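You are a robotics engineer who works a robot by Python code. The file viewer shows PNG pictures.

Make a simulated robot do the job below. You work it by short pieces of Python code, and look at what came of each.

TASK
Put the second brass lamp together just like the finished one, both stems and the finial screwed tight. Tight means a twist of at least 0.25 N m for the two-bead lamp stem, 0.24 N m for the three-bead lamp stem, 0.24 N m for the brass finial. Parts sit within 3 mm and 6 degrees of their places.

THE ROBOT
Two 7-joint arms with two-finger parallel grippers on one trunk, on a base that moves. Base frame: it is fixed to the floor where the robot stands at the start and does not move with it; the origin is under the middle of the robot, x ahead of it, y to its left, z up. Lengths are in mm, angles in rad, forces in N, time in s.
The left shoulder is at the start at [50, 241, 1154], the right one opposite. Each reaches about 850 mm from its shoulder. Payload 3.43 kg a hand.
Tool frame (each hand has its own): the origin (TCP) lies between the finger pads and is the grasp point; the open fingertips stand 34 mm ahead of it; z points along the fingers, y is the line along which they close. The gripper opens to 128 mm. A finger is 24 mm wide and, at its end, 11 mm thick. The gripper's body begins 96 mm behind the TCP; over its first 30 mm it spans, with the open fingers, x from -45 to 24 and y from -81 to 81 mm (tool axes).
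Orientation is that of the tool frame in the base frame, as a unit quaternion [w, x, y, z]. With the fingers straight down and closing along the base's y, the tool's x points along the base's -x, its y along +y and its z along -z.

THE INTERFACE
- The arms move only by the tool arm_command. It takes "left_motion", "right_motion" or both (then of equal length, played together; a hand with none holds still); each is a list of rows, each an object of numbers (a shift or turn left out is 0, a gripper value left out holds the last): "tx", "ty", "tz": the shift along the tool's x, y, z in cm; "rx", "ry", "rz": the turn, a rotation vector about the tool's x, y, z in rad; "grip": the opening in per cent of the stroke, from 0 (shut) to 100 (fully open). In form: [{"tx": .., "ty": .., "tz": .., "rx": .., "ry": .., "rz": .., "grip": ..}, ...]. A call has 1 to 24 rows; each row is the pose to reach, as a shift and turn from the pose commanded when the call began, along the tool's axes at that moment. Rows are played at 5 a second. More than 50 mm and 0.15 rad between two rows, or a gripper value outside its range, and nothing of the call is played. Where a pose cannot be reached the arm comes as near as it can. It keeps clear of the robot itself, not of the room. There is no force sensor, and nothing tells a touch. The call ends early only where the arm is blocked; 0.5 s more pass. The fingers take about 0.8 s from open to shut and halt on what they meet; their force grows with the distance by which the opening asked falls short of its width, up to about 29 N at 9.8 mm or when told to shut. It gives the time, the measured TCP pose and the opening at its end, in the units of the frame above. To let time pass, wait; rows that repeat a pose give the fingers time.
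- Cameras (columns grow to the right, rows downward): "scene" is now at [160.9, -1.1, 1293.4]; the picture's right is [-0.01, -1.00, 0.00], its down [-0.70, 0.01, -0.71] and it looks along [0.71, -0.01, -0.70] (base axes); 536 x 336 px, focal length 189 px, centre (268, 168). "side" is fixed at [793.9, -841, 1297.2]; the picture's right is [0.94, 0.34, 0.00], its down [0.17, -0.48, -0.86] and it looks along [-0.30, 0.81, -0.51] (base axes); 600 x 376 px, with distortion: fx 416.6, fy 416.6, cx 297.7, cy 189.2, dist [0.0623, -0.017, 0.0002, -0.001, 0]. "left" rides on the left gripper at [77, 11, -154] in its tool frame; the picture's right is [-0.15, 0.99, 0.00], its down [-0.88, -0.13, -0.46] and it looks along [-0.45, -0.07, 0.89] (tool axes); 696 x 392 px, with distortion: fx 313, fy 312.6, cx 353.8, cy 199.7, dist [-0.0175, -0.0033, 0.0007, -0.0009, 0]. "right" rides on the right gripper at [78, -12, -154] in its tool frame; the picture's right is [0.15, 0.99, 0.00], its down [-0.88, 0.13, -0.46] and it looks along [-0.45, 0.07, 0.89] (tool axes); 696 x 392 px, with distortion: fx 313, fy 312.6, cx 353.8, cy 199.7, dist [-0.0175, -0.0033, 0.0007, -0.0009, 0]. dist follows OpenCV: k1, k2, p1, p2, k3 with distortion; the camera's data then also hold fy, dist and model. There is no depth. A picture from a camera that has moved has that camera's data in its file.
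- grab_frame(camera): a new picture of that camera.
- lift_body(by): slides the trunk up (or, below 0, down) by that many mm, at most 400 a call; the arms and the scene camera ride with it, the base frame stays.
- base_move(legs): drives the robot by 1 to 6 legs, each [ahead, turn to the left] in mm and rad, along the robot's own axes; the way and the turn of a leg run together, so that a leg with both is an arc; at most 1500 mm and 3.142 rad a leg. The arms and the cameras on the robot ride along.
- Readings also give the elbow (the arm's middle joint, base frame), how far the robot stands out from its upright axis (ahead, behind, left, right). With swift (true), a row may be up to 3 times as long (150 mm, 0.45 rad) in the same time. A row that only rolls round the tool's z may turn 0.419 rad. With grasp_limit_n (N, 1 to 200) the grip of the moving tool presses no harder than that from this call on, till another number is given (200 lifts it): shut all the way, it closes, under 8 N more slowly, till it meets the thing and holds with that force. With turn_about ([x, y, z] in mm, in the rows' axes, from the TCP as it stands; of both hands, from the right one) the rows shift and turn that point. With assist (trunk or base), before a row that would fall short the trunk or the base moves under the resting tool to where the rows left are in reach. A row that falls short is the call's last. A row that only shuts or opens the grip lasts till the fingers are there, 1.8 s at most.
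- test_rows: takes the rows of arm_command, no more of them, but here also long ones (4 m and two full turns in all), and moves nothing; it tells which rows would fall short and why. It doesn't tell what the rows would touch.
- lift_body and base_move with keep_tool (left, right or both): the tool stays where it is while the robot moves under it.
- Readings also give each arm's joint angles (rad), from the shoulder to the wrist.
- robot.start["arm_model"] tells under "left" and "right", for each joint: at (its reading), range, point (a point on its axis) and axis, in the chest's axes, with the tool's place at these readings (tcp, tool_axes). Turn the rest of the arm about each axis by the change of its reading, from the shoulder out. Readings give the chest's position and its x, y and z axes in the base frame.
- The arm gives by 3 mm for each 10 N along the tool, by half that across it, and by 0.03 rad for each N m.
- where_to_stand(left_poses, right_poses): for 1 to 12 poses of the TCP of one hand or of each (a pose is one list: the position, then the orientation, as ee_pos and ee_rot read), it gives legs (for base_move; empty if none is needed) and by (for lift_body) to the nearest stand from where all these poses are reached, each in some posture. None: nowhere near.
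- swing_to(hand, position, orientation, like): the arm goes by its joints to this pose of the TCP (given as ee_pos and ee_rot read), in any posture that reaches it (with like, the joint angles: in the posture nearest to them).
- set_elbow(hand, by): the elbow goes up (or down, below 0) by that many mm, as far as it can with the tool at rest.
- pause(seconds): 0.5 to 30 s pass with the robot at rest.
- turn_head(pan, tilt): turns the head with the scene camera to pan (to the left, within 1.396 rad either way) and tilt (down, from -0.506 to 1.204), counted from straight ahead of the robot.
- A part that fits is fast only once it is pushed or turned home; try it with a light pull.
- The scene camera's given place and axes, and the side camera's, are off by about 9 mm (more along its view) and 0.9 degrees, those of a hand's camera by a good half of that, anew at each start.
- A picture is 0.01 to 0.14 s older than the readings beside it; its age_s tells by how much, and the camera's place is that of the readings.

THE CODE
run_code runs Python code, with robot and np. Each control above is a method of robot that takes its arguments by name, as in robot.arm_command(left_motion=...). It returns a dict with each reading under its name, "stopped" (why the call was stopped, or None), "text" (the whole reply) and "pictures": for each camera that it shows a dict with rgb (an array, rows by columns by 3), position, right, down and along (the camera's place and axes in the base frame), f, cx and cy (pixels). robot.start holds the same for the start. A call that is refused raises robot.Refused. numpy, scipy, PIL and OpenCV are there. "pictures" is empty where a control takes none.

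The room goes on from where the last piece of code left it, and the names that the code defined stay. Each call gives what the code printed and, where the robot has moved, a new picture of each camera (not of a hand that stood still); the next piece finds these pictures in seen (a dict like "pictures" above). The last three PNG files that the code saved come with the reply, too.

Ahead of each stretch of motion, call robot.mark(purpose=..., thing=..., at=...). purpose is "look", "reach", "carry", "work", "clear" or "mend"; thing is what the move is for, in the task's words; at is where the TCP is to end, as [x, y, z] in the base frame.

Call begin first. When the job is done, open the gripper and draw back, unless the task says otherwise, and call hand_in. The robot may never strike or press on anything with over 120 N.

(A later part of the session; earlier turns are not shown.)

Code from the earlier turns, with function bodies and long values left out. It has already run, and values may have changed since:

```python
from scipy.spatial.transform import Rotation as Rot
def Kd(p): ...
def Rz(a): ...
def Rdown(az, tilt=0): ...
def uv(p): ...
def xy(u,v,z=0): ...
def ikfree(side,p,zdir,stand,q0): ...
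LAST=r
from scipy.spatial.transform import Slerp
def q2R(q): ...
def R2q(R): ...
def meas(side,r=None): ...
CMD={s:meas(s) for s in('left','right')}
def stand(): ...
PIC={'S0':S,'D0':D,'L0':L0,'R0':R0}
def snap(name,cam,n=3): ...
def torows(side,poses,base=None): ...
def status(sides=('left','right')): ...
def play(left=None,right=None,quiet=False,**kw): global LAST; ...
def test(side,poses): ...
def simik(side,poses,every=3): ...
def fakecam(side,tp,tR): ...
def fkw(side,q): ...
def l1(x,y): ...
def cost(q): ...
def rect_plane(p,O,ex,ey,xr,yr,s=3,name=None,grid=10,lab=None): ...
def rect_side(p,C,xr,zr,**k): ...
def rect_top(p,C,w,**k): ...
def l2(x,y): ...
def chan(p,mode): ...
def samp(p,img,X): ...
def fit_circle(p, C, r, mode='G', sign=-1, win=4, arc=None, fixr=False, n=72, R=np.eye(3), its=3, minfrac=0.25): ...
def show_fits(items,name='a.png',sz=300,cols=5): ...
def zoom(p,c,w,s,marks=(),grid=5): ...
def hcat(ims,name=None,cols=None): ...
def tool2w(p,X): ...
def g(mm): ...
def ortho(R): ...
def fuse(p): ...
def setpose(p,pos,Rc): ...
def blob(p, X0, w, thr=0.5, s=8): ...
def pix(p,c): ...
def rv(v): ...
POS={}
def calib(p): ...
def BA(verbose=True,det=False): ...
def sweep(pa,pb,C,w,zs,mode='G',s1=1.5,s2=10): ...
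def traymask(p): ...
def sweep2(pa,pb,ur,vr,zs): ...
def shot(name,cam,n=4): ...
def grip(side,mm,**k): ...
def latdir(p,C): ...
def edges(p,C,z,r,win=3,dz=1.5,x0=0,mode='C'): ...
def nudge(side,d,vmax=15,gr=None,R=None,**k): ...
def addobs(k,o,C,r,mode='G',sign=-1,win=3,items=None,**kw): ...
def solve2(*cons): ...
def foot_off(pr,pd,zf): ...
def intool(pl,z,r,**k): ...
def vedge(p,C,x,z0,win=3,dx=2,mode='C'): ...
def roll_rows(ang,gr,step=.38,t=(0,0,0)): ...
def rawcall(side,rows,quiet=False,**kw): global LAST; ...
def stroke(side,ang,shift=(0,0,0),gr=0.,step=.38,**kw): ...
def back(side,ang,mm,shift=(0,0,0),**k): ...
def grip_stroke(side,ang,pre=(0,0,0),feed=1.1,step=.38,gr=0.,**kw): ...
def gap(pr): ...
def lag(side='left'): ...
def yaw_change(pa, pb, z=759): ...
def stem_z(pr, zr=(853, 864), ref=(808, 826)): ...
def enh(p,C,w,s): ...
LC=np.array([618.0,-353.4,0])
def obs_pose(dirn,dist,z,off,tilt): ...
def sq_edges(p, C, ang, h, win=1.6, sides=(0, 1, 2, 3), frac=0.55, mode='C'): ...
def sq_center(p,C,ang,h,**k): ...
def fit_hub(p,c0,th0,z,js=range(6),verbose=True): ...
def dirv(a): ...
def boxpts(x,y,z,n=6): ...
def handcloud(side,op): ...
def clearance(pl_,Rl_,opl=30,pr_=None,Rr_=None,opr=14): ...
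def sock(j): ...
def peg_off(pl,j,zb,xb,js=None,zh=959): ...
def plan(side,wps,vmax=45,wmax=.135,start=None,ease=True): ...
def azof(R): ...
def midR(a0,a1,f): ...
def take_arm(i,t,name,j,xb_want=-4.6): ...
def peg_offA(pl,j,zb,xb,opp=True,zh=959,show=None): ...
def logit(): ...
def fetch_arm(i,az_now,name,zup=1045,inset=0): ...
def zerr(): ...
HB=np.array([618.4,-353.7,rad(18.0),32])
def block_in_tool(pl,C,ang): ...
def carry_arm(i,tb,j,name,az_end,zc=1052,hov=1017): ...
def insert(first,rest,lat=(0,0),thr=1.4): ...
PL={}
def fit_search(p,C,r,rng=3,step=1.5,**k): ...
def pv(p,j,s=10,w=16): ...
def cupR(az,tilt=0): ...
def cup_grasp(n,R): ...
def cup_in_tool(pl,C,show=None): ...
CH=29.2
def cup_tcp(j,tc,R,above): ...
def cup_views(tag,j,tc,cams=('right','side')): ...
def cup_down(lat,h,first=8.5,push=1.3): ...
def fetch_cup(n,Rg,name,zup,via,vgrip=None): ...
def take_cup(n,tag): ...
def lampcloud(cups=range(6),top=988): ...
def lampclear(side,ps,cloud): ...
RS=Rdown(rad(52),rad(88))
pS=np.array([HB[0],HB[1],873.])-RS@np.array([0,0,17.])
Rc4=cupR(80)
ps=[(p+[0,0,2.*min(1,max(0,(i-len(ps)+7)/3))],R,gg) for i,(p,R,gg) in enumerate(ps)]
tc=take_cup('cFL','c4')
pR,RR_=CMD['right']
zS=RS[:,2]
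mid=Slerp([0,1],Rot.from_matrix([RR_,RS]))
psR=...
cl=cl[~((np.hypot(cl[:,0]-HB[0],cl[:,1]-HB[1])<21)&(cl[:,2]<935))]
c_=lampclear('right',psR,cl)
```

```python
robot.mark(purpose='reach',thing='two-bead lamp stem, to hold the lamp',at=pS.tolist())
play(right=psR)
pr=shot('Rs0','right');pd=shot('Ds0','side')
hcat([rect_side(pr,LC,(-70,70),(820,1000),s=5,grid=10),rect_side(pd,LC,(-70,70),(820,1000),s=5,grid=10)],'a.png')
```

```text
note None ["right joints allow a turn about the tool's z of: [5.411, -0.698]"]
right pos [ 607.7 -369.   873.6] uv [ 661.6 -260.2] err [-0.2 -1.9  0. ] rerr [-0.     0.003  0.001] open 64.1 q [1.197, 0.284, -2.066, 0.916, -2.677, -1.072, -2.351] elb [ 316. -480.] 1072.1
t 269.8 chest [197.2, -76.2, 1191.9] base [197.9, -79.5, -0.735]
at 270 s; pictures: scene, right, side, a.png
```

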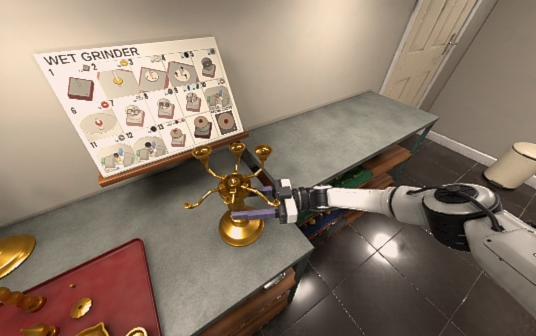

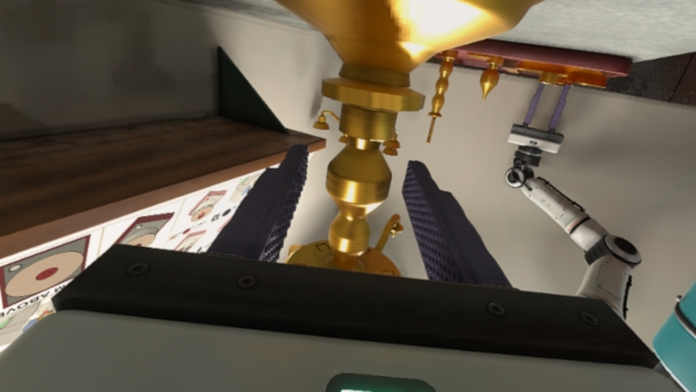

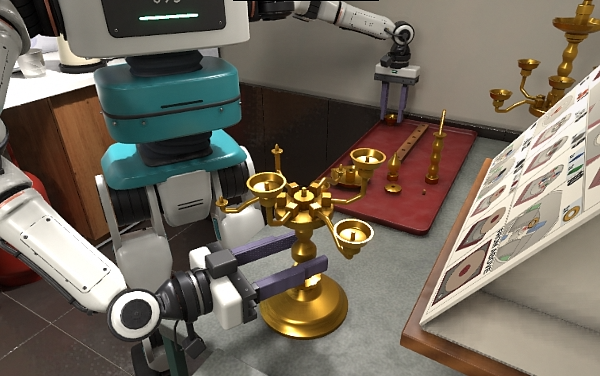

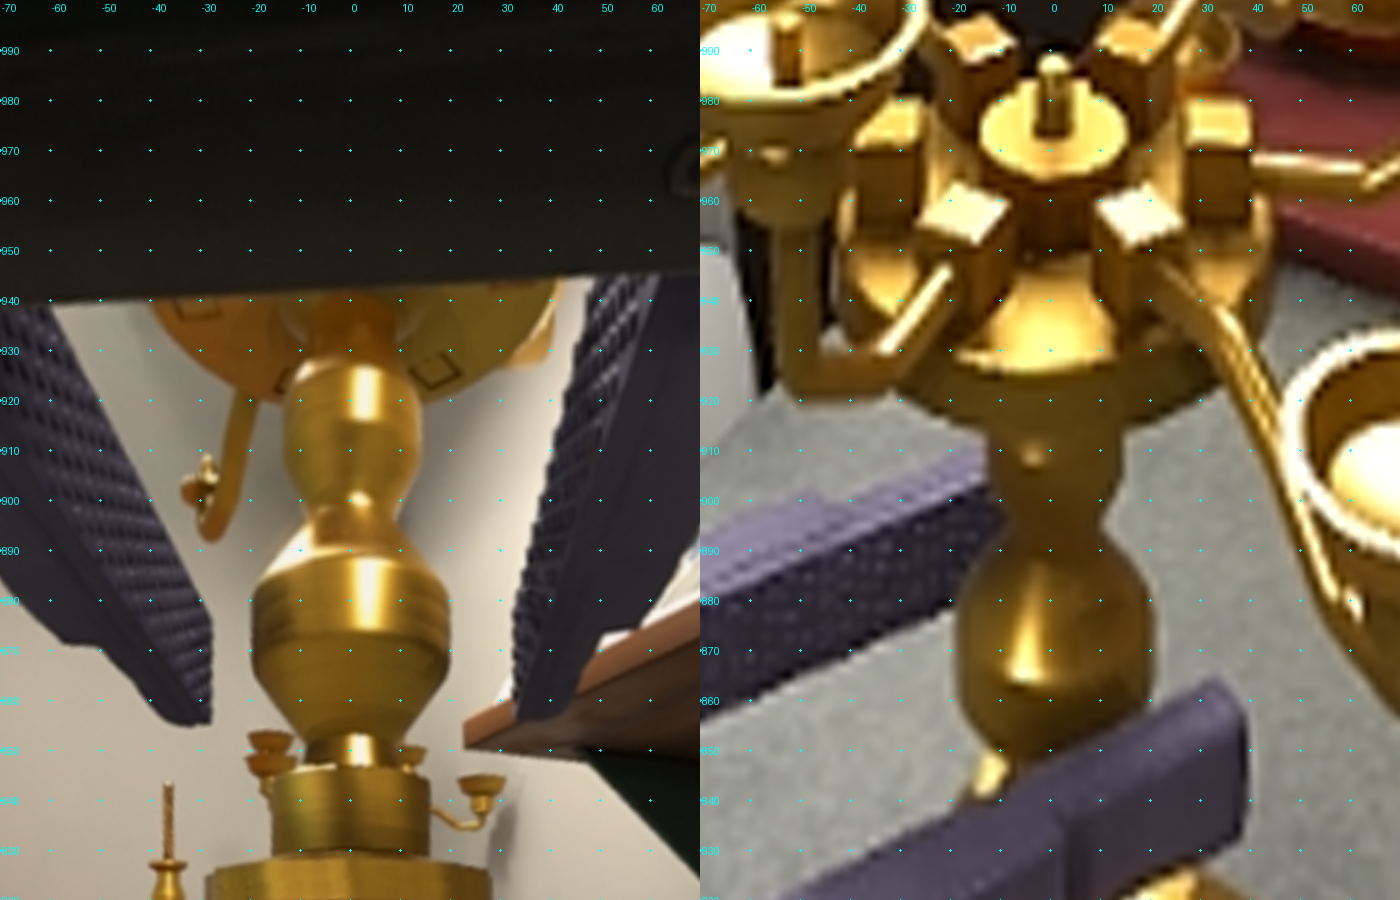

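```python
p0,Rn=CMD['left'];tg=cup_tcp(3,tc,Rc4,17)
robot.mark(purpose='carry',thing='fourth cup onto its arm',at=(tg-[0,0,17]).tolist())
ps=plan('left',[(p0+[0,0,20],None,None,12),(p0+[0,0,50],None,None,35),(xy(575,520,915),None,None),(xy(650,280,1005),None,None),(xy(635,-90,1090),None,None),(xy(580,-250,1092),None,None),(tg*[1,1,0]+[0,0,1078],None,None,35),(tg+[0,0,10],None,None,22),(tg,None,None,4)],vmax=44)
test('left',ps);print(lampclear('left',ps[-14:],lampcloud((0,4,5))));simik('left',ps,4)
```

```text
31 rows; every row is in reach
[129, 102, 88, 71, 40, 34, 48, 65, 64, 43, 31, 27, 24, 23]
0 [533 591] 821 0.0 [ 1.76  2.49 -1.94  1.36 -1.66  1.29 -2.1 ] [294 430] 1141
4 [569 529] 908 0.0 [ 1.6   2.5  -1.71  1.67 -1.61  1.45 -1.84] [287 432] 1181
8 [620 375] 969 0.0 [ 1.54  2.37 -1.52  2.09 -1.54  1.59 -1.29] [326 441] 1198
12 [647 215] 1019 0.0 [ 1.56  1.95 -1.31  2.29 -1.4   1.75 -0.66] [453 437] 1198
16 [640  46] 1058 0.0 [ 1.63  1.31 -1.24  2.26 -1.3   1.86 -0.01] [618 332] 1204
20 [ 624 -121] 1090 0.0 [ 1.71  0.69 -1.29  1.93 -1.33  1.88  0.28] [685 157] 1231
24 [ 571 -277] 1084 0.0 [ 1.74  0.17 -1.37  1.5  -1.42  1.81  0.35] [653   2] 1246
28 [ 563 -299] 1034 0.0 [ 1.66  0.12 -1.43  1.47 -1.5   1.73  0.35] [648 -15] 1222
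30 [ 563 -299] 1030 0.0 [ 1.65  0.12 -1.44  1.47 -1.5   1.72  0.35] [648 -15] 1220
at 270 s; pictures: scene, side
```

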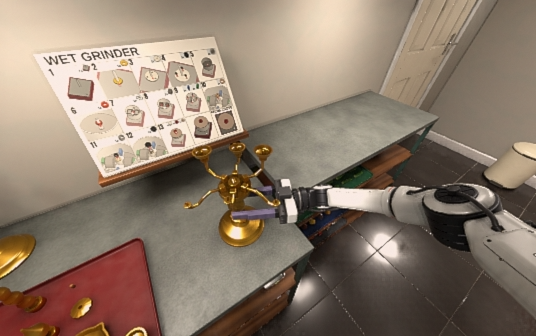

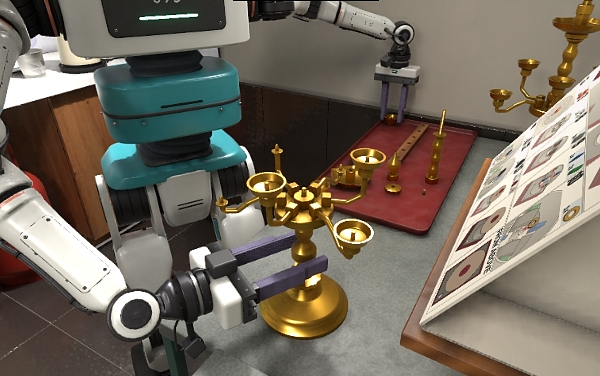

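```python
play(left=ps)
pl,(pd,)=cup_views('c4h',3,tc,cams=('side',))
f=fit_circle(pl,[HB[0],HB[1],959],43.3,'C',win=2,arc=[(205,250),(265,310)],fixr=True,n=120);print('hub',(f['C']-[HB[0],HB[1],959]).round(2),f['n'],f['tot'])
rect_top(pl,PL[3],70,s=7,name='b.png',grid=10);status(('right',))
```

```text
note None ["left joints allow a turn about the tool's z of: [2.793, -3.142]"]
note None ["left joints allow a turn about the tool's z of: [3.316, -2.618]"]
left pos [ 502.3 -391.5 1030.2] uv [ 561.6 -300.3] err [-2.1 -0.1 -0.1] rerr [-0.001  0.002 -0.002] open 45.3 q [1.677, 0.127, -1.506, 1.485, -1.47, 1.656, 0.354] elb [649. -13.] 1237.3
t 277.1 chest [197.0, -76.2, 1203.9] base [198.0, -79.5, -0.735]
cup [ 502.7 -391.9 1007.1] 57 57 in tool [-0.  -0.  23.3]
cup-pin [-1.7 -0.6 17.1]
 plate 4 [188. 161.] [5.  3.8 0. ] 32
 plate 5 [105. 186.] [-3.5  2.1  0. ] 25
hub [-0.1 -0.3  0. ] 16 30
right pos [ 607.8 -369.1  873.8] uv [ 661.8 -260.3] err [-0.1 -2.   0.2] rerr [-0.     0.003  0.001] open 64.1 q [1.176, 0.251, -2.098, 0.853, -2.646, -1.108, -2.367] elb [ 324. -472.] 1077.0
t 277.1 chest [197.0, -76.2, 1203.9] base [198.0, -79.5, -0.735]
at 277 s; pictures: scene, left, side, a.png, b.png
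```

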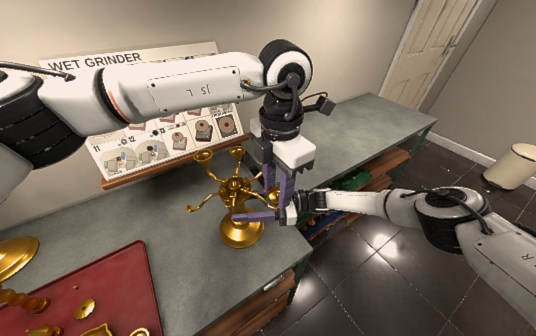

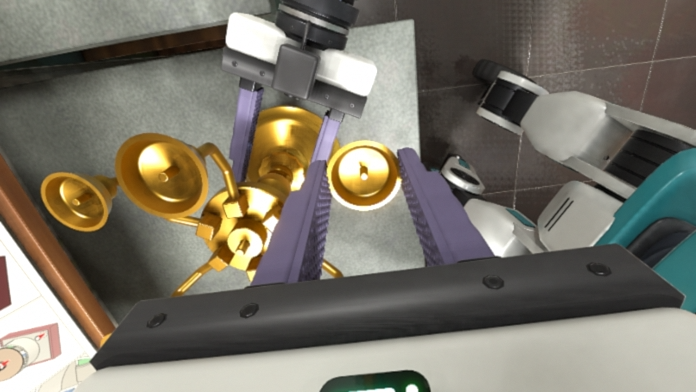

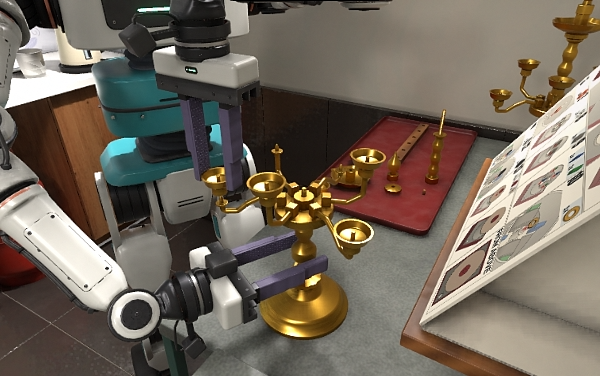

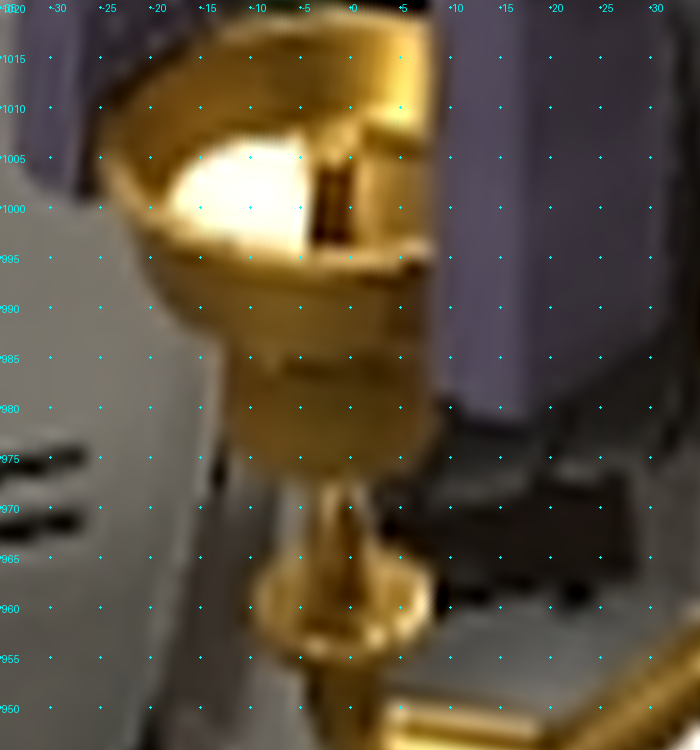

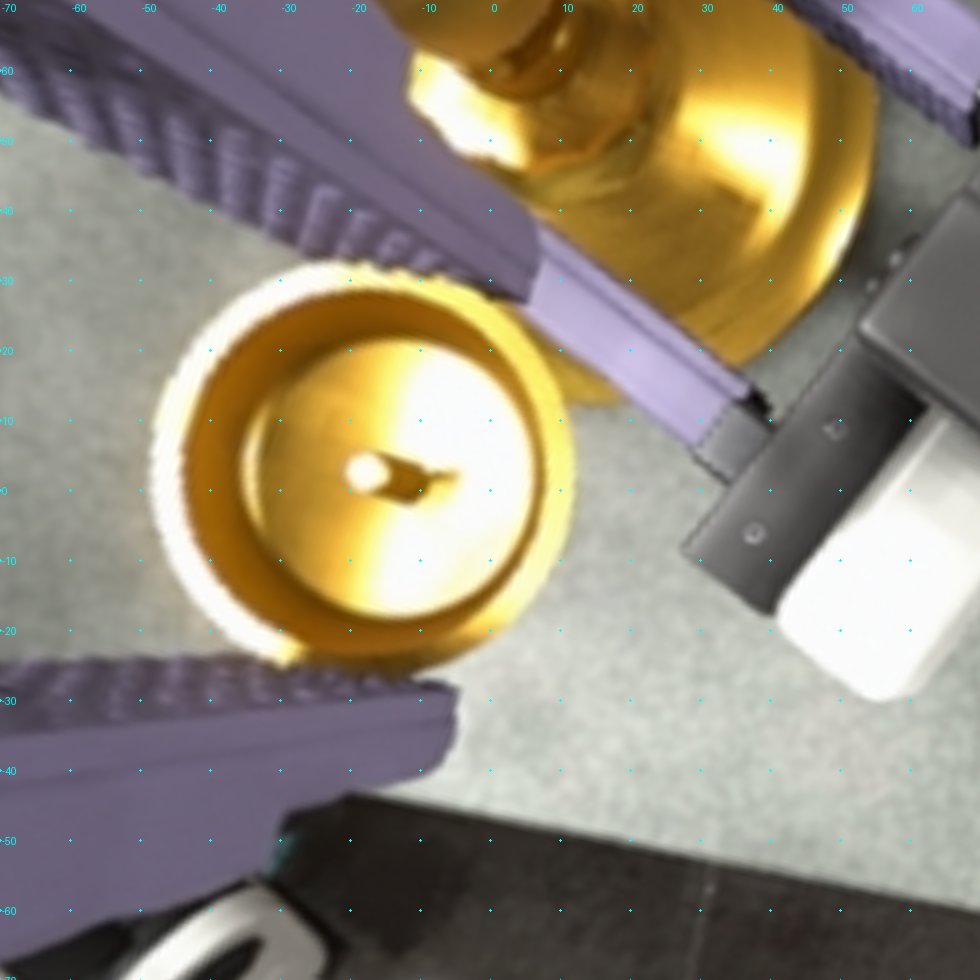

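```python
ok=cup_down((0.95,0.2),17.2,first=9.5,push=1.0)
pl,(pd,)=cup_views('c4d',3,tc,cams=('side',))
```

```text
note None ["left joints allow a turn about the tool's z of: [3.316, -2.618]"]
z 1021.5 zerr -0.1 0.7
note None ["left joints allow a turn about the tool's z of: [3.316, -2.618]"]
left pos [ 504.3 -391.4 1011.4] uv [ 563.6 -299.9] err [-1.1 -0.2  0.1] rerr [-0.001  0.004 -0.002] open 45.3 q [1.648, 0.134, -1.527, 1.496, -1.497, 1.625, 0.353] elb [652.  -8.] 1230.3
t 279.6 chest [196.7, -76.2, 1203.9] base [197.9, -79.5, -0.735]
went 18.8 of 17.2
cup [ 504.2 -391.9  988.2] 57 57 in tool [ 0.   0.  23.3]
cup-pin [-0.2 -0.7 -1.8]
 plate 4 [175. 172.] [ 2.9 -3.5  0. ] 27
 plate 5 [ 90. 196.] [ 2.2 -1.7  0. ] 24
at 280 s; pictures: scene, left, side, a.png
```

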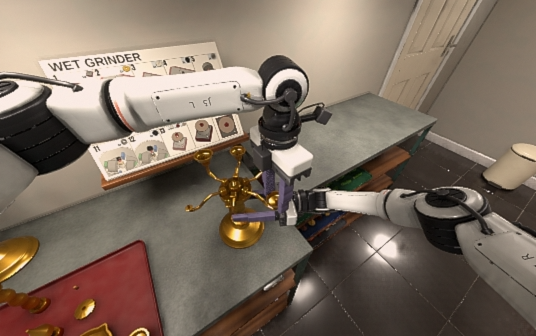

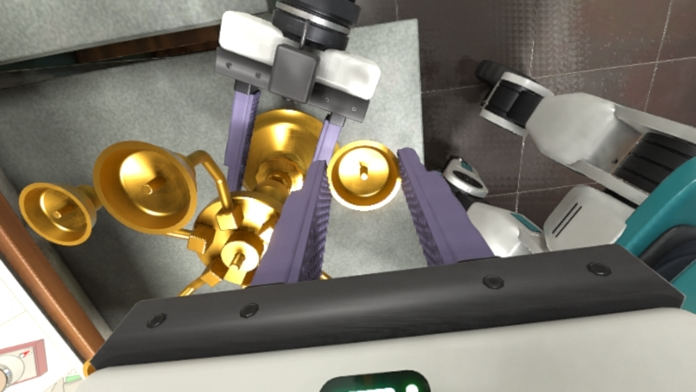

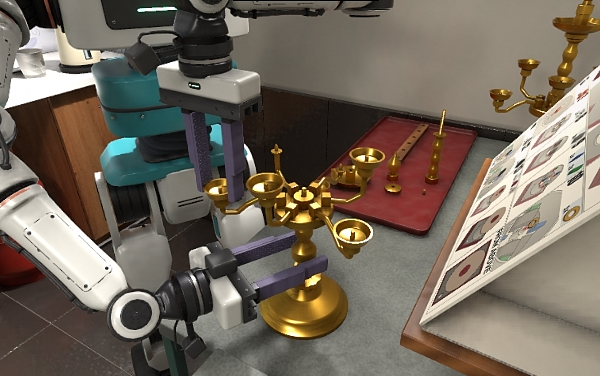

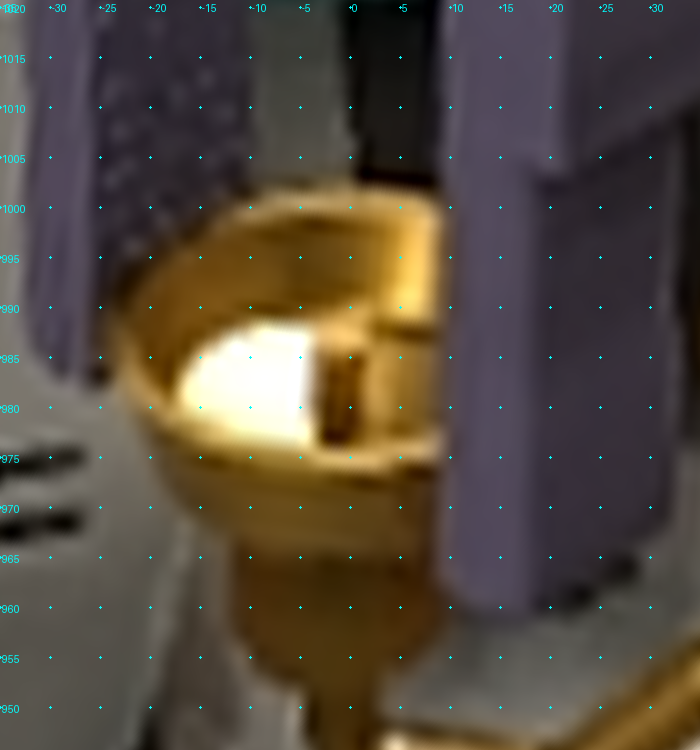

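```python
p0,Rn=CMD['left']
def slerpR(A,B,f): return Slerp([0,1],Rot.from_matrix([A,B]))(f).as_matrix()
for n,az,tl in [('cFR',112,15),('cFR',112,20),('cM',58,-15),('cM',58,-20)]:
    Rg=cupR(az,tl);tg=cup_grasp(n,Rg)
    via=[(xy(600,-90,1080),slerpR(Rn,Rg,.6),None),(xy(570,20,940),Rg,None)] if n=='cFR' else [(xy(620,-90,1080),slerpR(Rn,Rg,.5),None),(xy(600,170,960),Rg,None)]
    ps=plan('left',[(p0*[1,1,0]+[0,0,1090],None,None)]+via+[(tg+[0,0,60],Rg,None),(tg,None,None,20)])
    print(n,az,tl);test('left',ps);simik('left',ps,4)
pl=PIC['Lc2'];rect_top(pl,[570,40,785],90,s=5,name='a.png',grid=10)
```

```text
cFR 112 15
18 rows; every row is in reach
0 [ 564 -299] 1032 0.0 [ 1.68  0.13 -1.5   1.48 -1.47  1.66  0.35] [648 -12] 1239
4 [ 583 -189] 1084 0.0 [ 1.75  0.42 -1.42  1.76 -1.3   1.82  0.55] [677  73] 1259
8 [588 -47] 1026 0.0 [ 1.64  0.84 -1.46  2.14 -1.3   1.82  0.75] [681 201] 1222
12 [549  53] 897 0.0 [ 1.37  1.15 -1.69  2.41 -1.66  1.61  0.82] [644 292] 1172
16 [537  74] 817 0.0 [ 1.18  1.15 -1.83  2.35 -1.93  1.45  0.81] [636 298] 1145
17 [537  74] 812 0.0 [ 1.17  1.15 -1.83  2.33 -1.95  1.43  0.81] [636 296] 1142
cFR 112 20
18 rows; every row is in reach
0 [ 564 -299] 1032 0.0 [ 1.68  0.13 -1.5   1.48 -1.47  1.66  0.35] [648 -12] 1239
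4 [ 583 -189] 1084 0.0 [ 1.75  0.4  -1.42  1.73 -1.29  1.84  0.54] [676  68] 1260
8 [588 -48] 1026 0.0 [ 1.64  0.8  -1.48  2.09 -1.26  1.86  0.74] [683 188] 1222
12 [550  52] 897 0.0 [ 1.37  1.08 -1.7   2.34 -1.59  1.66  0.82] [653 274] 1169
16 [538  72] 817 0.0 [ 1.2   1.08 -1.83  2.27 -1.84  1.5   0.8 ] [645 279] 1140
17 [538  72] 811 0.0 [ 1.19  1.08 -1.83  2.26 -1.85  1.49  0.79] [645 278] 1138
cM 58 -15
21 rows; every row is in reach
0 [ 564 -299] 1033 0.0 [ 1.68  0.13 -1.5   1.48 -1.47  1.66  0.35] [648 -12] 1240
4 [ 595 -182] 1084 0.0 [ 1.73  0.55 -1.38  1.88 -1.36  1.72  0.25] [684 114] 1250
8 [614 -15] 1045 0.0 [ 1.62  1.25 -1.33  2.31 -1.32  1.61 -0.17] [630 316] 1214
12 [601 145] 971 0.0 [ 1.49  1.99 -1.53  2.42 -1.36  1.38 -0.98] [441 439] 1213
16 [550 280] 871 0.0 [ 1.4   2.37 -1.93  2.25 -1.49  1.12 -1.62] [324 440] 1231
20 [550 280] 812 0.0 [ 1.46  2.27 -2.16  2.15 -1.6   0.96 -1.61] [352 444] 1213
cM 58 -20
21 rows; every row is in reach
0 [ 564 -299] 1033 0.0 [ 1.68  0.13 -1.5   1.48 -1.47  1.66  0.35] [648 -12] 1240
4 [ 595 -181] 1084 0.0 [ 1.72  0.57 -1.37  1.9  -1.37  1.7   0.24] [685 120] 1248
8 [614 -14] 1045 0.0 [ 1.6   1.3  -1.32  2.32 -1.31  1.55 -0.21] [620 329] 1211
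12 [601 146] 970 0.0 [ 1.47  2.03 -1.54  2.37 -1.29  1.33 -1.08] [430 441] 1217
16 [550 282] 870 0.0 [ 1.38  2.35 -1.93  2.17 -1.36  1.11 -1.74] [330 440] 1235
20 [550 282] 811 0.0 [ 1.44  2.25 -2.16  2.07 -1.43  0.95 -1.75] [360 445] 1216
at 280 s; pictures: scene, side, a.png
```

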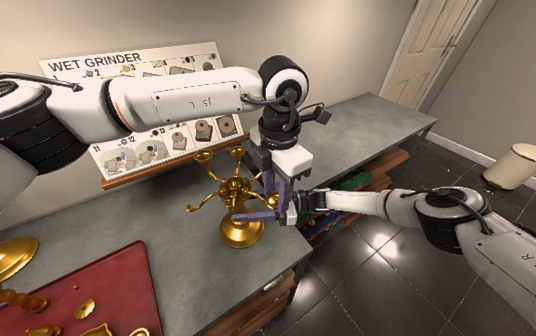

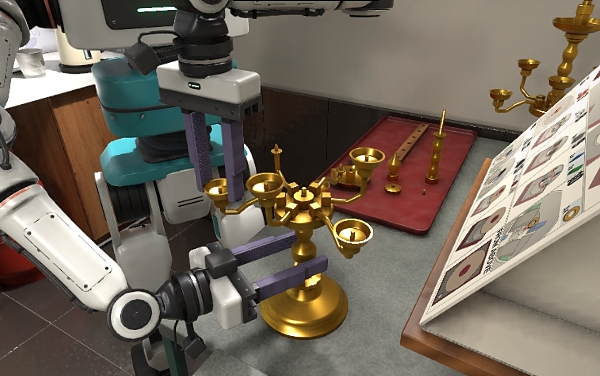

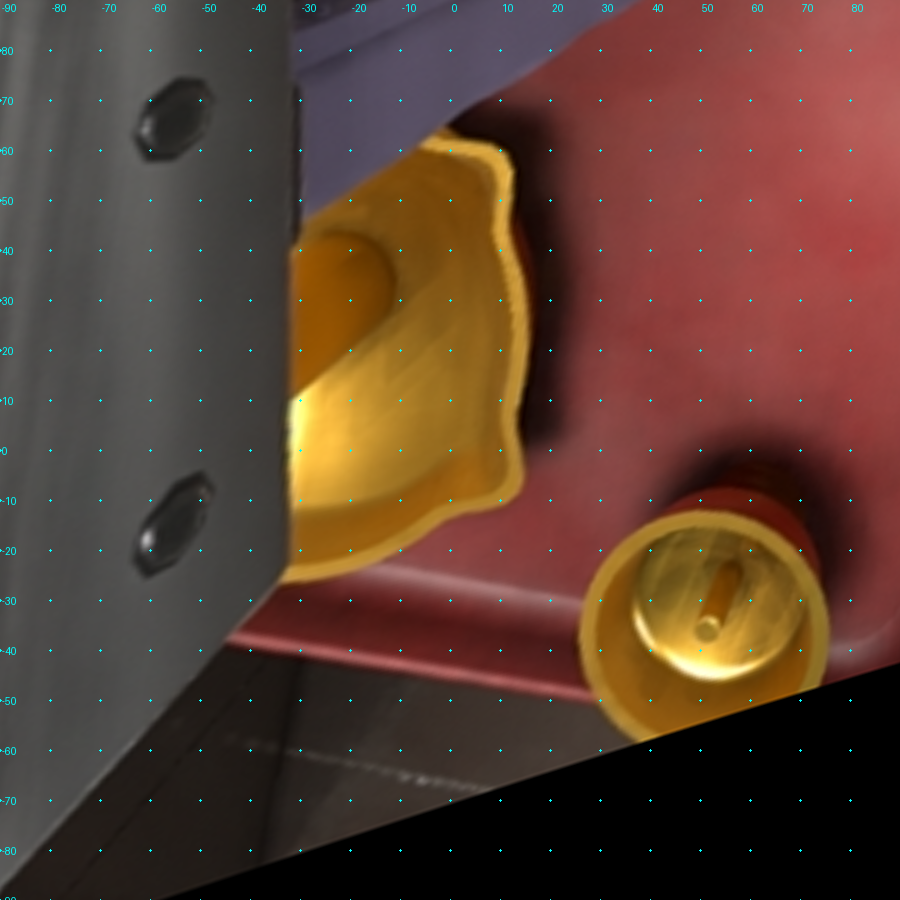

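```python
def cup_grasp(n,R,d=None): return np.array(POS[n],float)-R@np.array([0,0,d or CUPD])
CUPD=23.5
Rc5=cupR(102,18);p0,Rn=CMD['left']
ps=fetch_cup('cFR',Rc5,'fifth cup',1088,[(xy(595,-120,1085),slerpR(Rn,Rc5,.55),None),(xy(572,25,945),Rc5,None)])
c_=lampclear('left',ps,lampcloud((0,3,4,5)));print(c_)
if min(c_[4:])>15:
    play(left=ps)
    pl=shot('Lc5','left');t=cup_in_tool(pl,POS['cFR'],'a.png')
```

```text
note None ["left joints allow a turn about the tool's z of: [3.316, -2.618]"]
18 rows; every row is in reach
[4, 28, 38, 46, 30, 37, 72, 70, 81, 80, 70, 73, 74, 84, 78, 74, 72, 72]
note None ["left joints allow a turn about the tool's z of: [3.84, -2.269]"]
left pos [541.4 -19.3 814.8] uv [536.8  73.1] err [-0.5  1.4 -0.8] rerr [ 0.003  0.002 -0.001] open 61.6 q [1.363, 1.037, -2.049, 2.316, -1.901, 1.415, 0.73] elb [655. 263.] 1159.9
t 284.4 chest [196.2, -76.4, 1206.7] base [197.9, -79.5, -0.735]
cup [539.8 -13.2 792.2] 57 57 in tool [ 0.5  0.1 22.7]
at 284 s; pictures: scene, left, side, a.png
```

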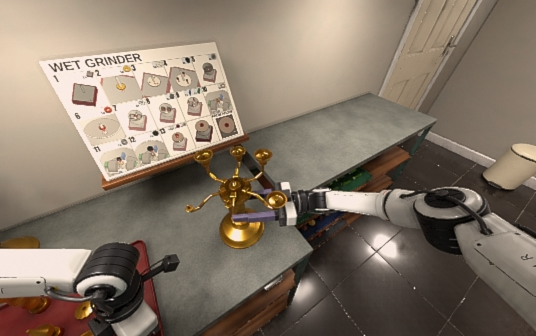

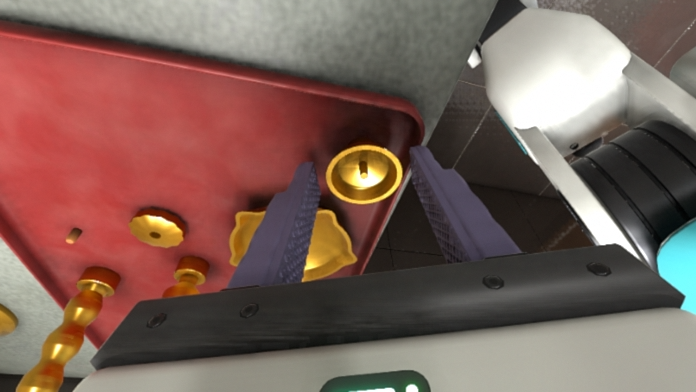

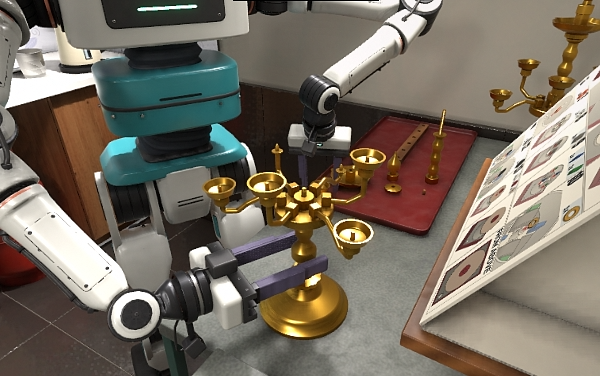

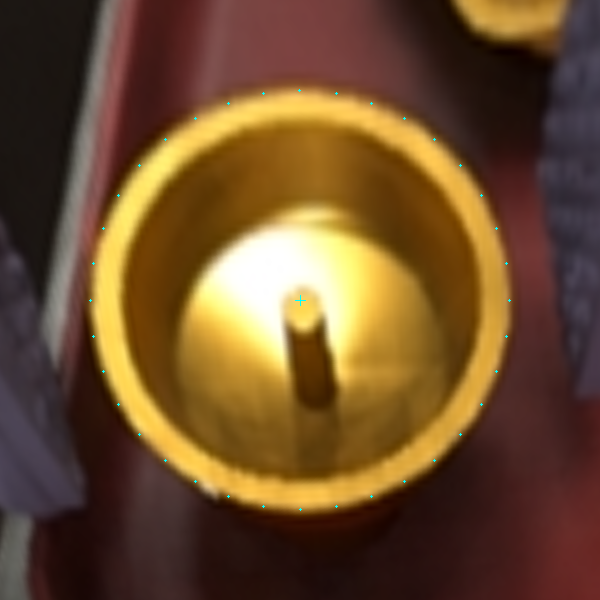

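```python
p0,Rn=CMD['left'];play(left=[(p0,Rn,0.)],quiet=True)
pl=shot('Lc5g','left');tc=cup_in_tool(pl,POS['cFR']);print('opening',LAST['left_opening'])
if 43<LAST['left_opening']<48:
    tg=cup_tcp(2,tc,Rc5,17)
    robot.mark(purpose='carry',thing='fifth cup onto its arm',at=(tg-[0,0,17]).tolist())
    ps=plan('left',[(p0+[0,0,20],None,None,12),(p0+[0,0,55],None,None,35),(xy(572,25,960),None,None),(xy(592,-110,1088),None,None),(tg*[1,1,0]+[0,0,1100],None,None),(tg+[0,0,8],None,None,14),(tg,None,None,4)],vmax=44)
    test('left',ps);c_=lampclear('left',ps,lampcloud((0,3,4,5)));print(c_)
    if min(c_)>16:
        play(left=ps);pl,(pd,)=cup_views('c5h',2,tc,cams=('side',))
```

```text
note None ["left joints allow a turn about the tool's z of: [3.84, -2.269]"]
cup [539.8 -13.1 792.2] 58 58 in tool [ 0.3  0.  23. ]
opening 44.6
16 rows; every row is in reach
[73, 75, 84, 77, 80, 78, 81, 104, 97, 80, 48, 41, 28, 24, 22, 21]
note None ["left joints allow a turn about the tool's z of: [3.491, -2.967]"]
left pos [ 555.6 -302.4 1078. ] uv [ 599.  -203.4] err [-0.2  0.3 -0.9] rerr [ 0.003  0.002 -0.001] open 44.6 q [1.969, 0.237, -1.806, 1.433, -1.014, 1.772, 0.518] elb [646.  32.] 1320.5
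t 289.3 chest [197.3, -76.2, 1202.9] base [197.9, -79.5, -0.735]
cup [ 554.7 -296.2 1056.2] 57 57 in tool [ 0.3  0.1 23. ]
cup-pin [ 0.4 -0.2 16.3]
 plate 0 [136.  90.] [-2.2  0.9  0. ] 25
 plate 1 [260. 158.] [-0.   0.1  0. ] 45
at 289 s; pictures: scene, left, side, a.png
```

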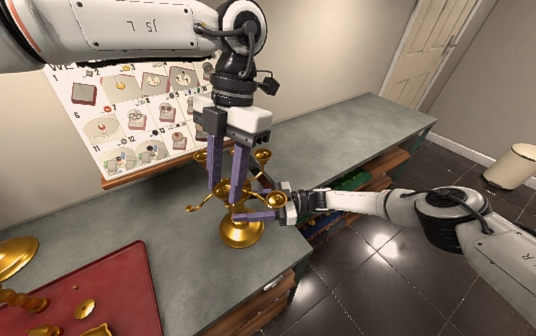

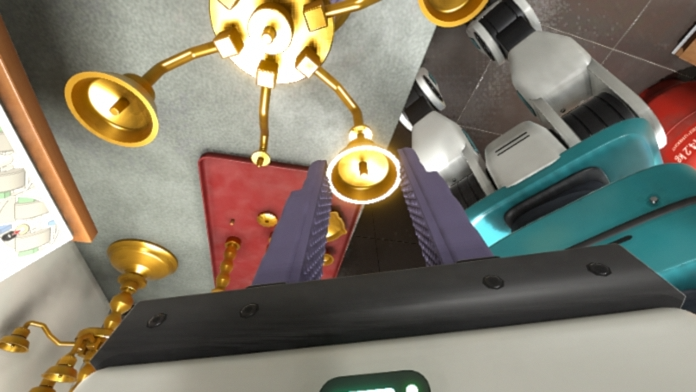

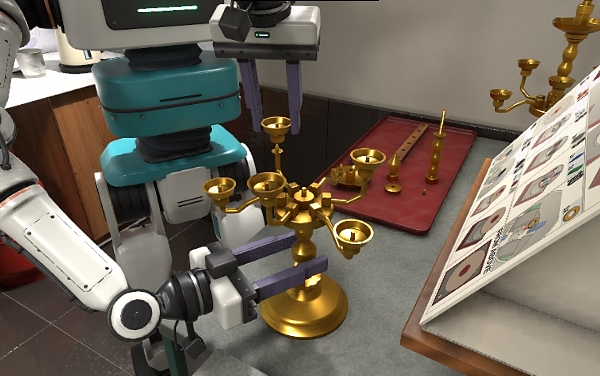

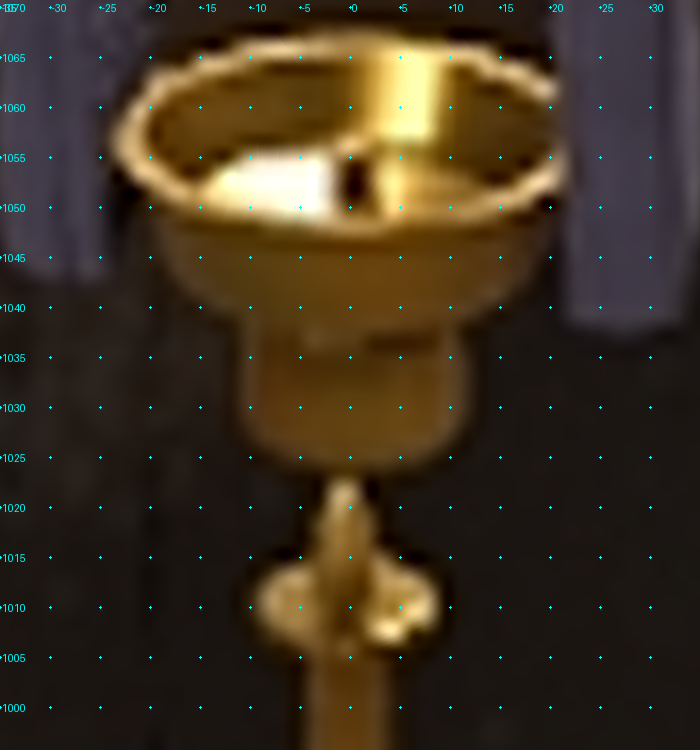

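```python
f=fit_circle(pl,PL[2],8.8,'C',win=2.5,arc=[(282-95,282+20)],fixr=True,n=72);print((f['C']-PL[2]).round(2),f['n'],f['tot'])
f2=fit_circle(pl,PL[2],8.8,'C',win=2.5,arc=[(282-95,282+95)],fixr=True,n=72);print((f2['C']-PL[2]).round(2),f2['n'],f2['tot'])
show_fits([(pl,f,''),(pl,f2,'')],'a.png',sz=500)
print(edges(pd,PL[2],1031,11,dz=2),edges(pd,PL[2],1010.5,9,dz=.8),latdir(pd,PL[2]))
```

```text
[-0.2 -1.1  0. ] 23 23
[-0.2 -1.1  0. ] 36 38
(np.float64(0.34999999999999964), np.float64(11.35)) (np.float64(-0.25), np.float64(8.75)) [0.9 0.4 0. ]
at 289 s; pictures: a.png
```

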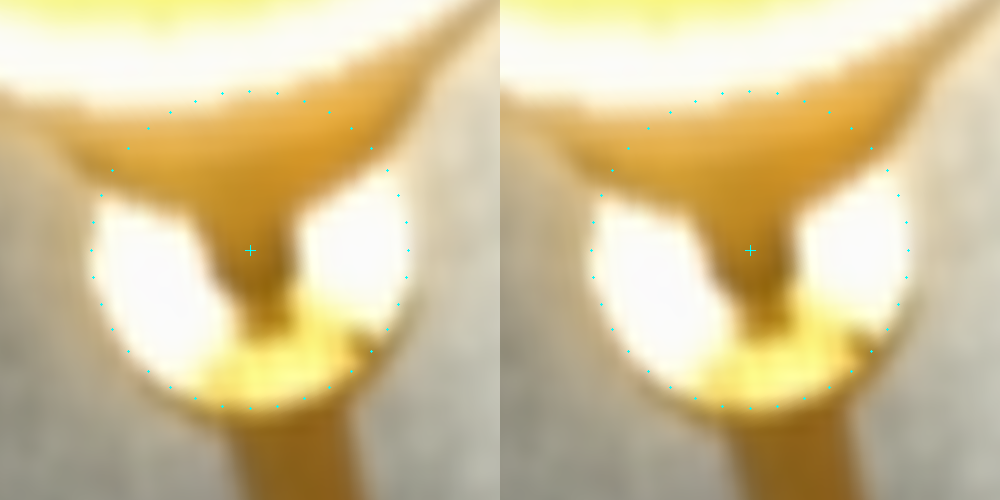

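```python
ok=cup_down((-0.3,-0.35),16.6,first=9.5,push=.8)
pl,(pd,)=cup_views('c5d',2,tc,cams=('side',))
```

```text
note None ["left joints allow a turn about the tool's z of: [3.491, -2.793]"]
z 1069.6 zerr -0.9 0.2
note None ["left joints allow a turn about the tool's z of: [3.665, -2.793]"]
left pos [ 553.6 -301.7 1061.7] uv [ 596.9 -203.1] err [-1.9  1.4  1.3] rerr [ 0.001  0.003 -0.001] open 44.6 q [1.941, 0.237, -1.819, 1.452, -1.035, 1.738, 0.529] elb [649.  25.] 1309.1
t 291.9 chest [197.1, -75.9, 1202.9] base [197.9, -79.4, -0.735]
went 16.3 of 16.6
cup [ 552.5 -295.4 1040.3] 57 57 in tool [ 0.4  0.  23. ]
cup-pin [-1.8  0.6  0.4]
 plate 0 [120. 100.] [-2.2  1.7  0. ] 24
 plate 1 [255. 168.] [-0.5  2.   0. ] 43
at 292 s; pictures: scene, left, side, a.png
```

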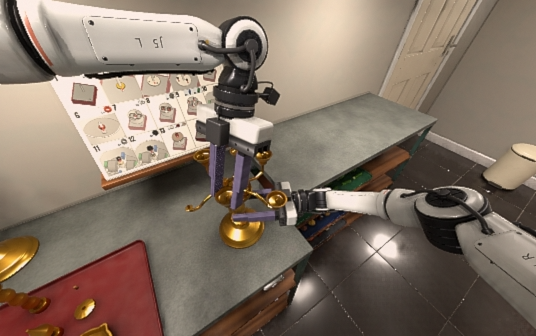

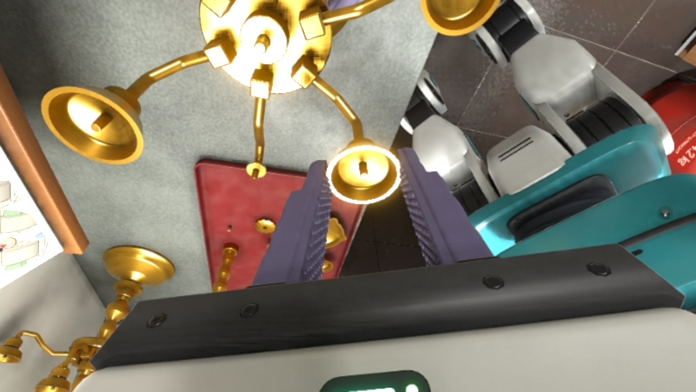

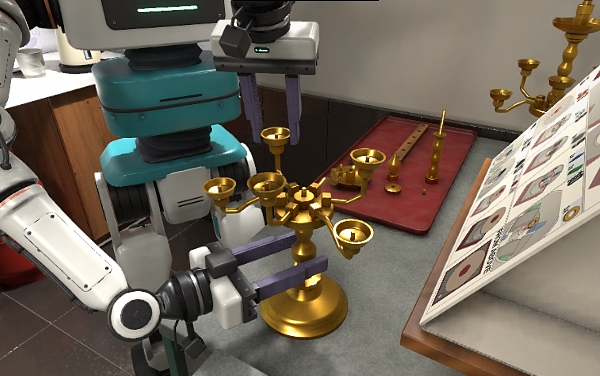

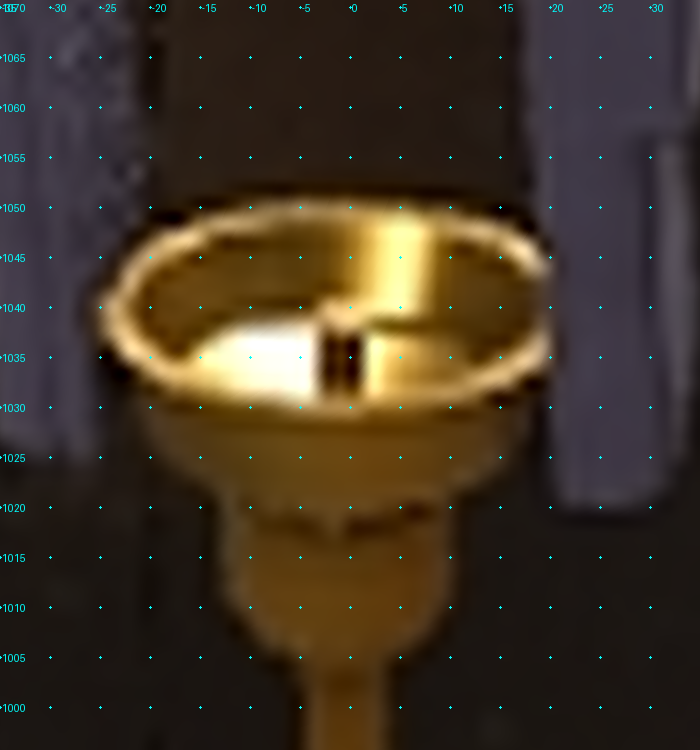

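```python
CUPD=22.
Rc6=cupR(58,-16);p0,Rn=CMD['left']
ps=fetch_cup('cM',Rc6,'sixth cup',1100,[(xy(620,-70,1085),slerpR(Rn,Rc6,.4),None),(xy(600,170,965),Rc6,None)])
c_=lampclear('left',ps,lampcloud((0,2,3,4,5)));print(c_)
if min(c_[3:])>15:
    play(left=ps)
    pl=shot('Lc6','left');t=cup_in_tool(pl,POS['cM'],'a.png')
```

```text
note None ["left joints allow a turn about the tool's z of: [3.665, -2.793]"]
19 rows; every row is in reach
[4, 24, 20, 47, 86, 95, 114, 140, 171, 205, 240, 277, 313, 337, 359, 356, 355, 354, 354]
note None ["left joints allow a turn about the tool's z of: [1.222, -4.712]"]
left pos [590.2 183.  811.7] uv [550.4 280.8] err [-0.2 -0.4 -2.7] rerr [-0.001  0.007 -0.003] open 61.5 q [1.536, 2.302, -2.178, 2.135, -1.595, 1.033, -1.639] elb [342. 446.] 1199.5
t 297.2 chest [196.2, -75.8, 1202.9] base [198.0, -79.5, -0.735]
cup [586.9 178.2 792.2] 57 57 in tool [ 0.2  0.5 20.8]
at 297 s; pictures: scene, left, side, a.png
```

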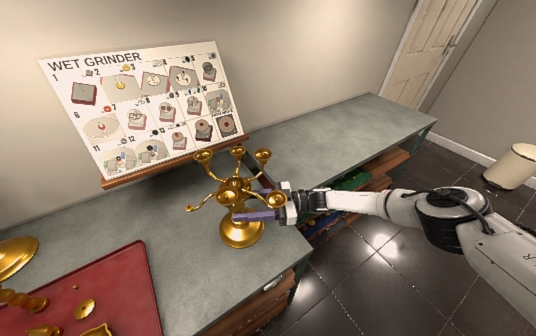

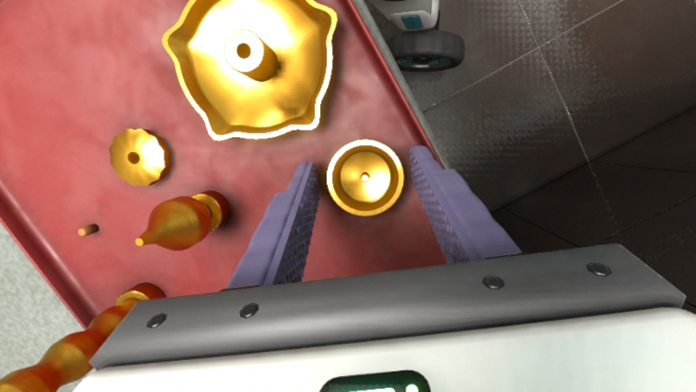

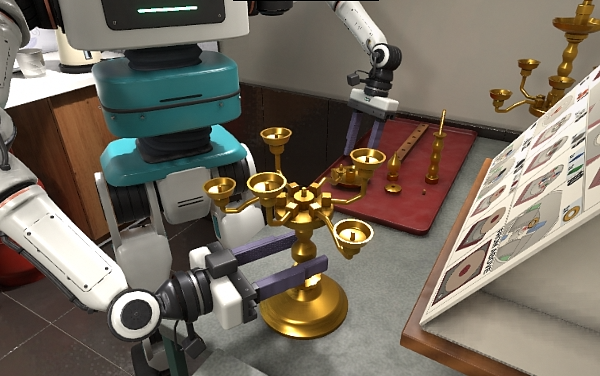

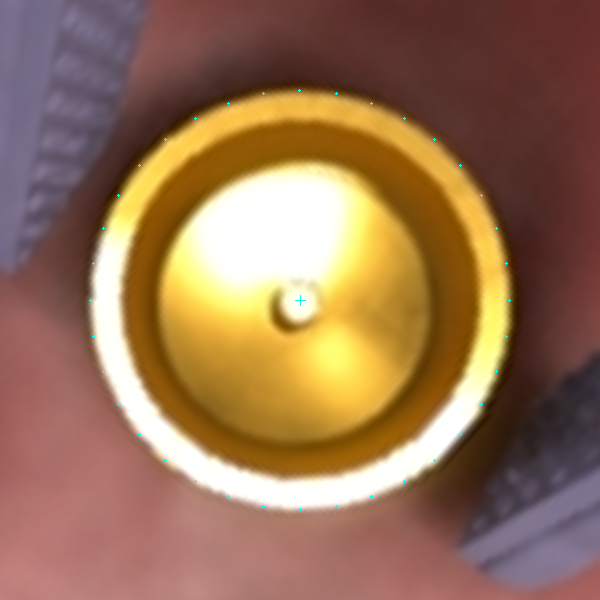

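```python
p0,Rn=CMD['left'];play(left=[(p0,Rn,0.)],quiet=True)
pl=shot('Lc6g','left');tc=cup_in_tool(pl,POS['cM']);print('opening',LAST['left_opening'])
if 43<LAST['left_opening']<48:
    tg=cup_tcp(1,tc,Rc6,17)
    robot.mark(purpose='carry',thing='sixth cup onto its arm',at=(tg-[0,0,17]).tolist())
    ps=plan('left',[(p0+[0,0,20],None,None,12),(p0+[0,0,55],None,None,35),(xy(602,175,960),None,None),(xy(660,-40,1048),None,None),(tg*[1,1,0]+[0,0,1052],None,None,35),(tg+[0,0,8],None,None,14),(tg,None,None,4)],vmax=44)
    test('left',ps);c_=lampclear('left',ps,lampcloud((0,2,3,4,5)));print(c_)
    if min(c_)>16:
        play(left=ps);pl,(pd,)=cup_views('c6h',1,tc,cams=('side',))
        for k in (0,2,4):
            f=fit_circle(pl,PL[k]+[0,0,CH],24.3,'C',win=3,fixr=True,n=72)
            if f: print('cup',k,(f['C']-PL[k]-[0,0,CH]).round(2),f['n'])
        f=fit_circle(pl,[HB[0],HB[1],975],15,'C',win=2,fixr=False,n=72);print('boss',(f['C']-[HB[0],HB[1],975]).round(2),f['r'],f['n'])
```

```text
note None ["left joints allow a turn about the tool's z of: [1.222, -4.712]"]
cup [587.4 178.  792.2] 57 57 in tool [ 0.2 -0.  20.9]
opening 45.0
19 rows; every row is in reach
[354, 355, 359, 340, 316, 296, 262, 221, 181, 143, 108, 80, 58, 47, 39, 26, 23, 20, 19]
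note None ["left joints allow a turn about the tool's z of: [2.618, -3.491]"]
left pos [ 645.4 -230.3 1027.7] uv [ 675.2 -117.1] err [-0.6  0.3  0.7] rerr [-0.001  0.005  0.001] open 45.0 q [1.606, 0.97, -1.454, 1.941, -1.382, 1.443, -0.417] elb [671. 240.] 1214.9
t 302.6 chest [196.7, -77.1, 1204.3] base [198.0, -79.5, -0.735]
cup [ 642.1 -235.4 1007. ] 55 57 in tool [-0.   0.1 20.8]
cup-pin [-0.8  0.2 17. ]
 plate 0 [195. 126.] [1.6 2.5 0. ] 27
 plate 5 [124.  25.] [-0. -5.  0.] 27
cup 0 [1.  0.1 0. ] 57
cup 2 [-1.6 -0.3  0. ] 19
boss [ 0.7 -0.   0. ] 14.98817256323472 45
at 303 s; pictures: scene, left, side, a.png
```

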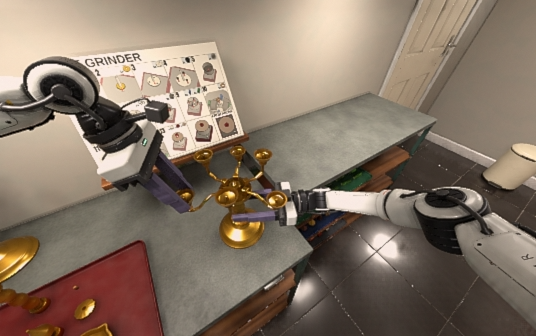

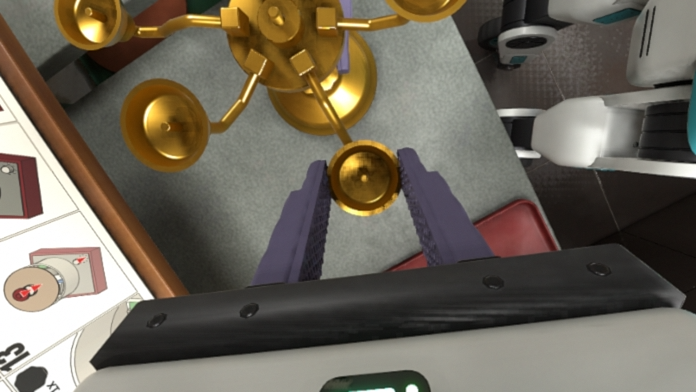

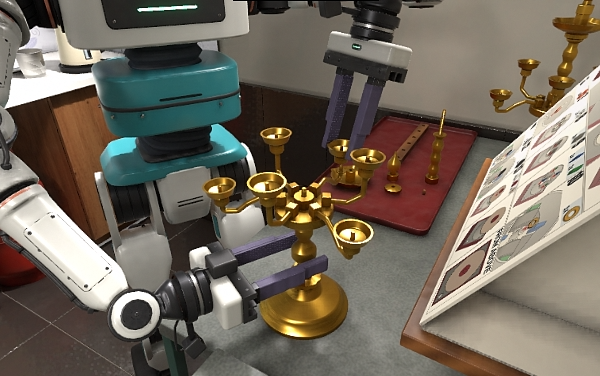

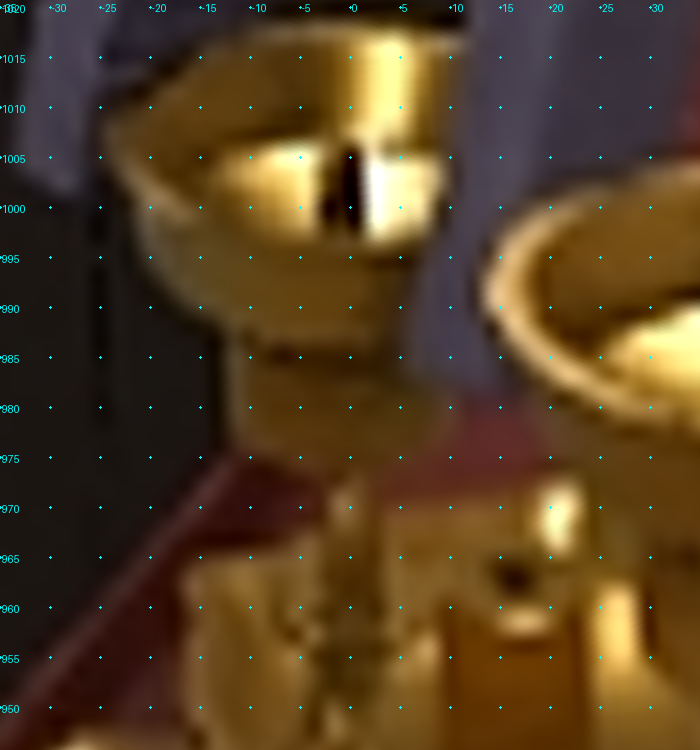

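```python
ok=cup_down((0.8,0.05),17.0,first=9.5,push=.8)
pl,(pd,)=cup_views('c6d',1,tc,cams=('side',))
```

```text
note None ["left joints allow a turn about the tool's z of: [2.443, -3.491]"]
z 1016.8 zerr 0.7 -0.7
note None ["left joints allow a turn about the tool's z of: [2.443, -3.491]"]
left pos [ 646.1 -228.2 1010.2] uv [ 675.5 -114.9] err [-0.7  2.4 -0.4] rerr [-0.     0.003 -0.   ] open 45.0 q [1.573, 0.979, -1.466, 1.95, -1.414, 1.412, -0.424] elb [669. 241.] 1207.4
t 304.8 chest [196.6, -77.1, 1204.3] base [198.0, -79.5, -0.735]
went 17.5 of 17.0
cup [ 642.1 -233.8  989.6] 55 58 in tool [-0.   0.1 20.9]
cup-pin [-0.8  1.9 -0.4]
 plate 0 [176. 123.] [ 2.9 -2.3  0. ] 28
at 305 s; pictures: scene, left, side, a.png
```

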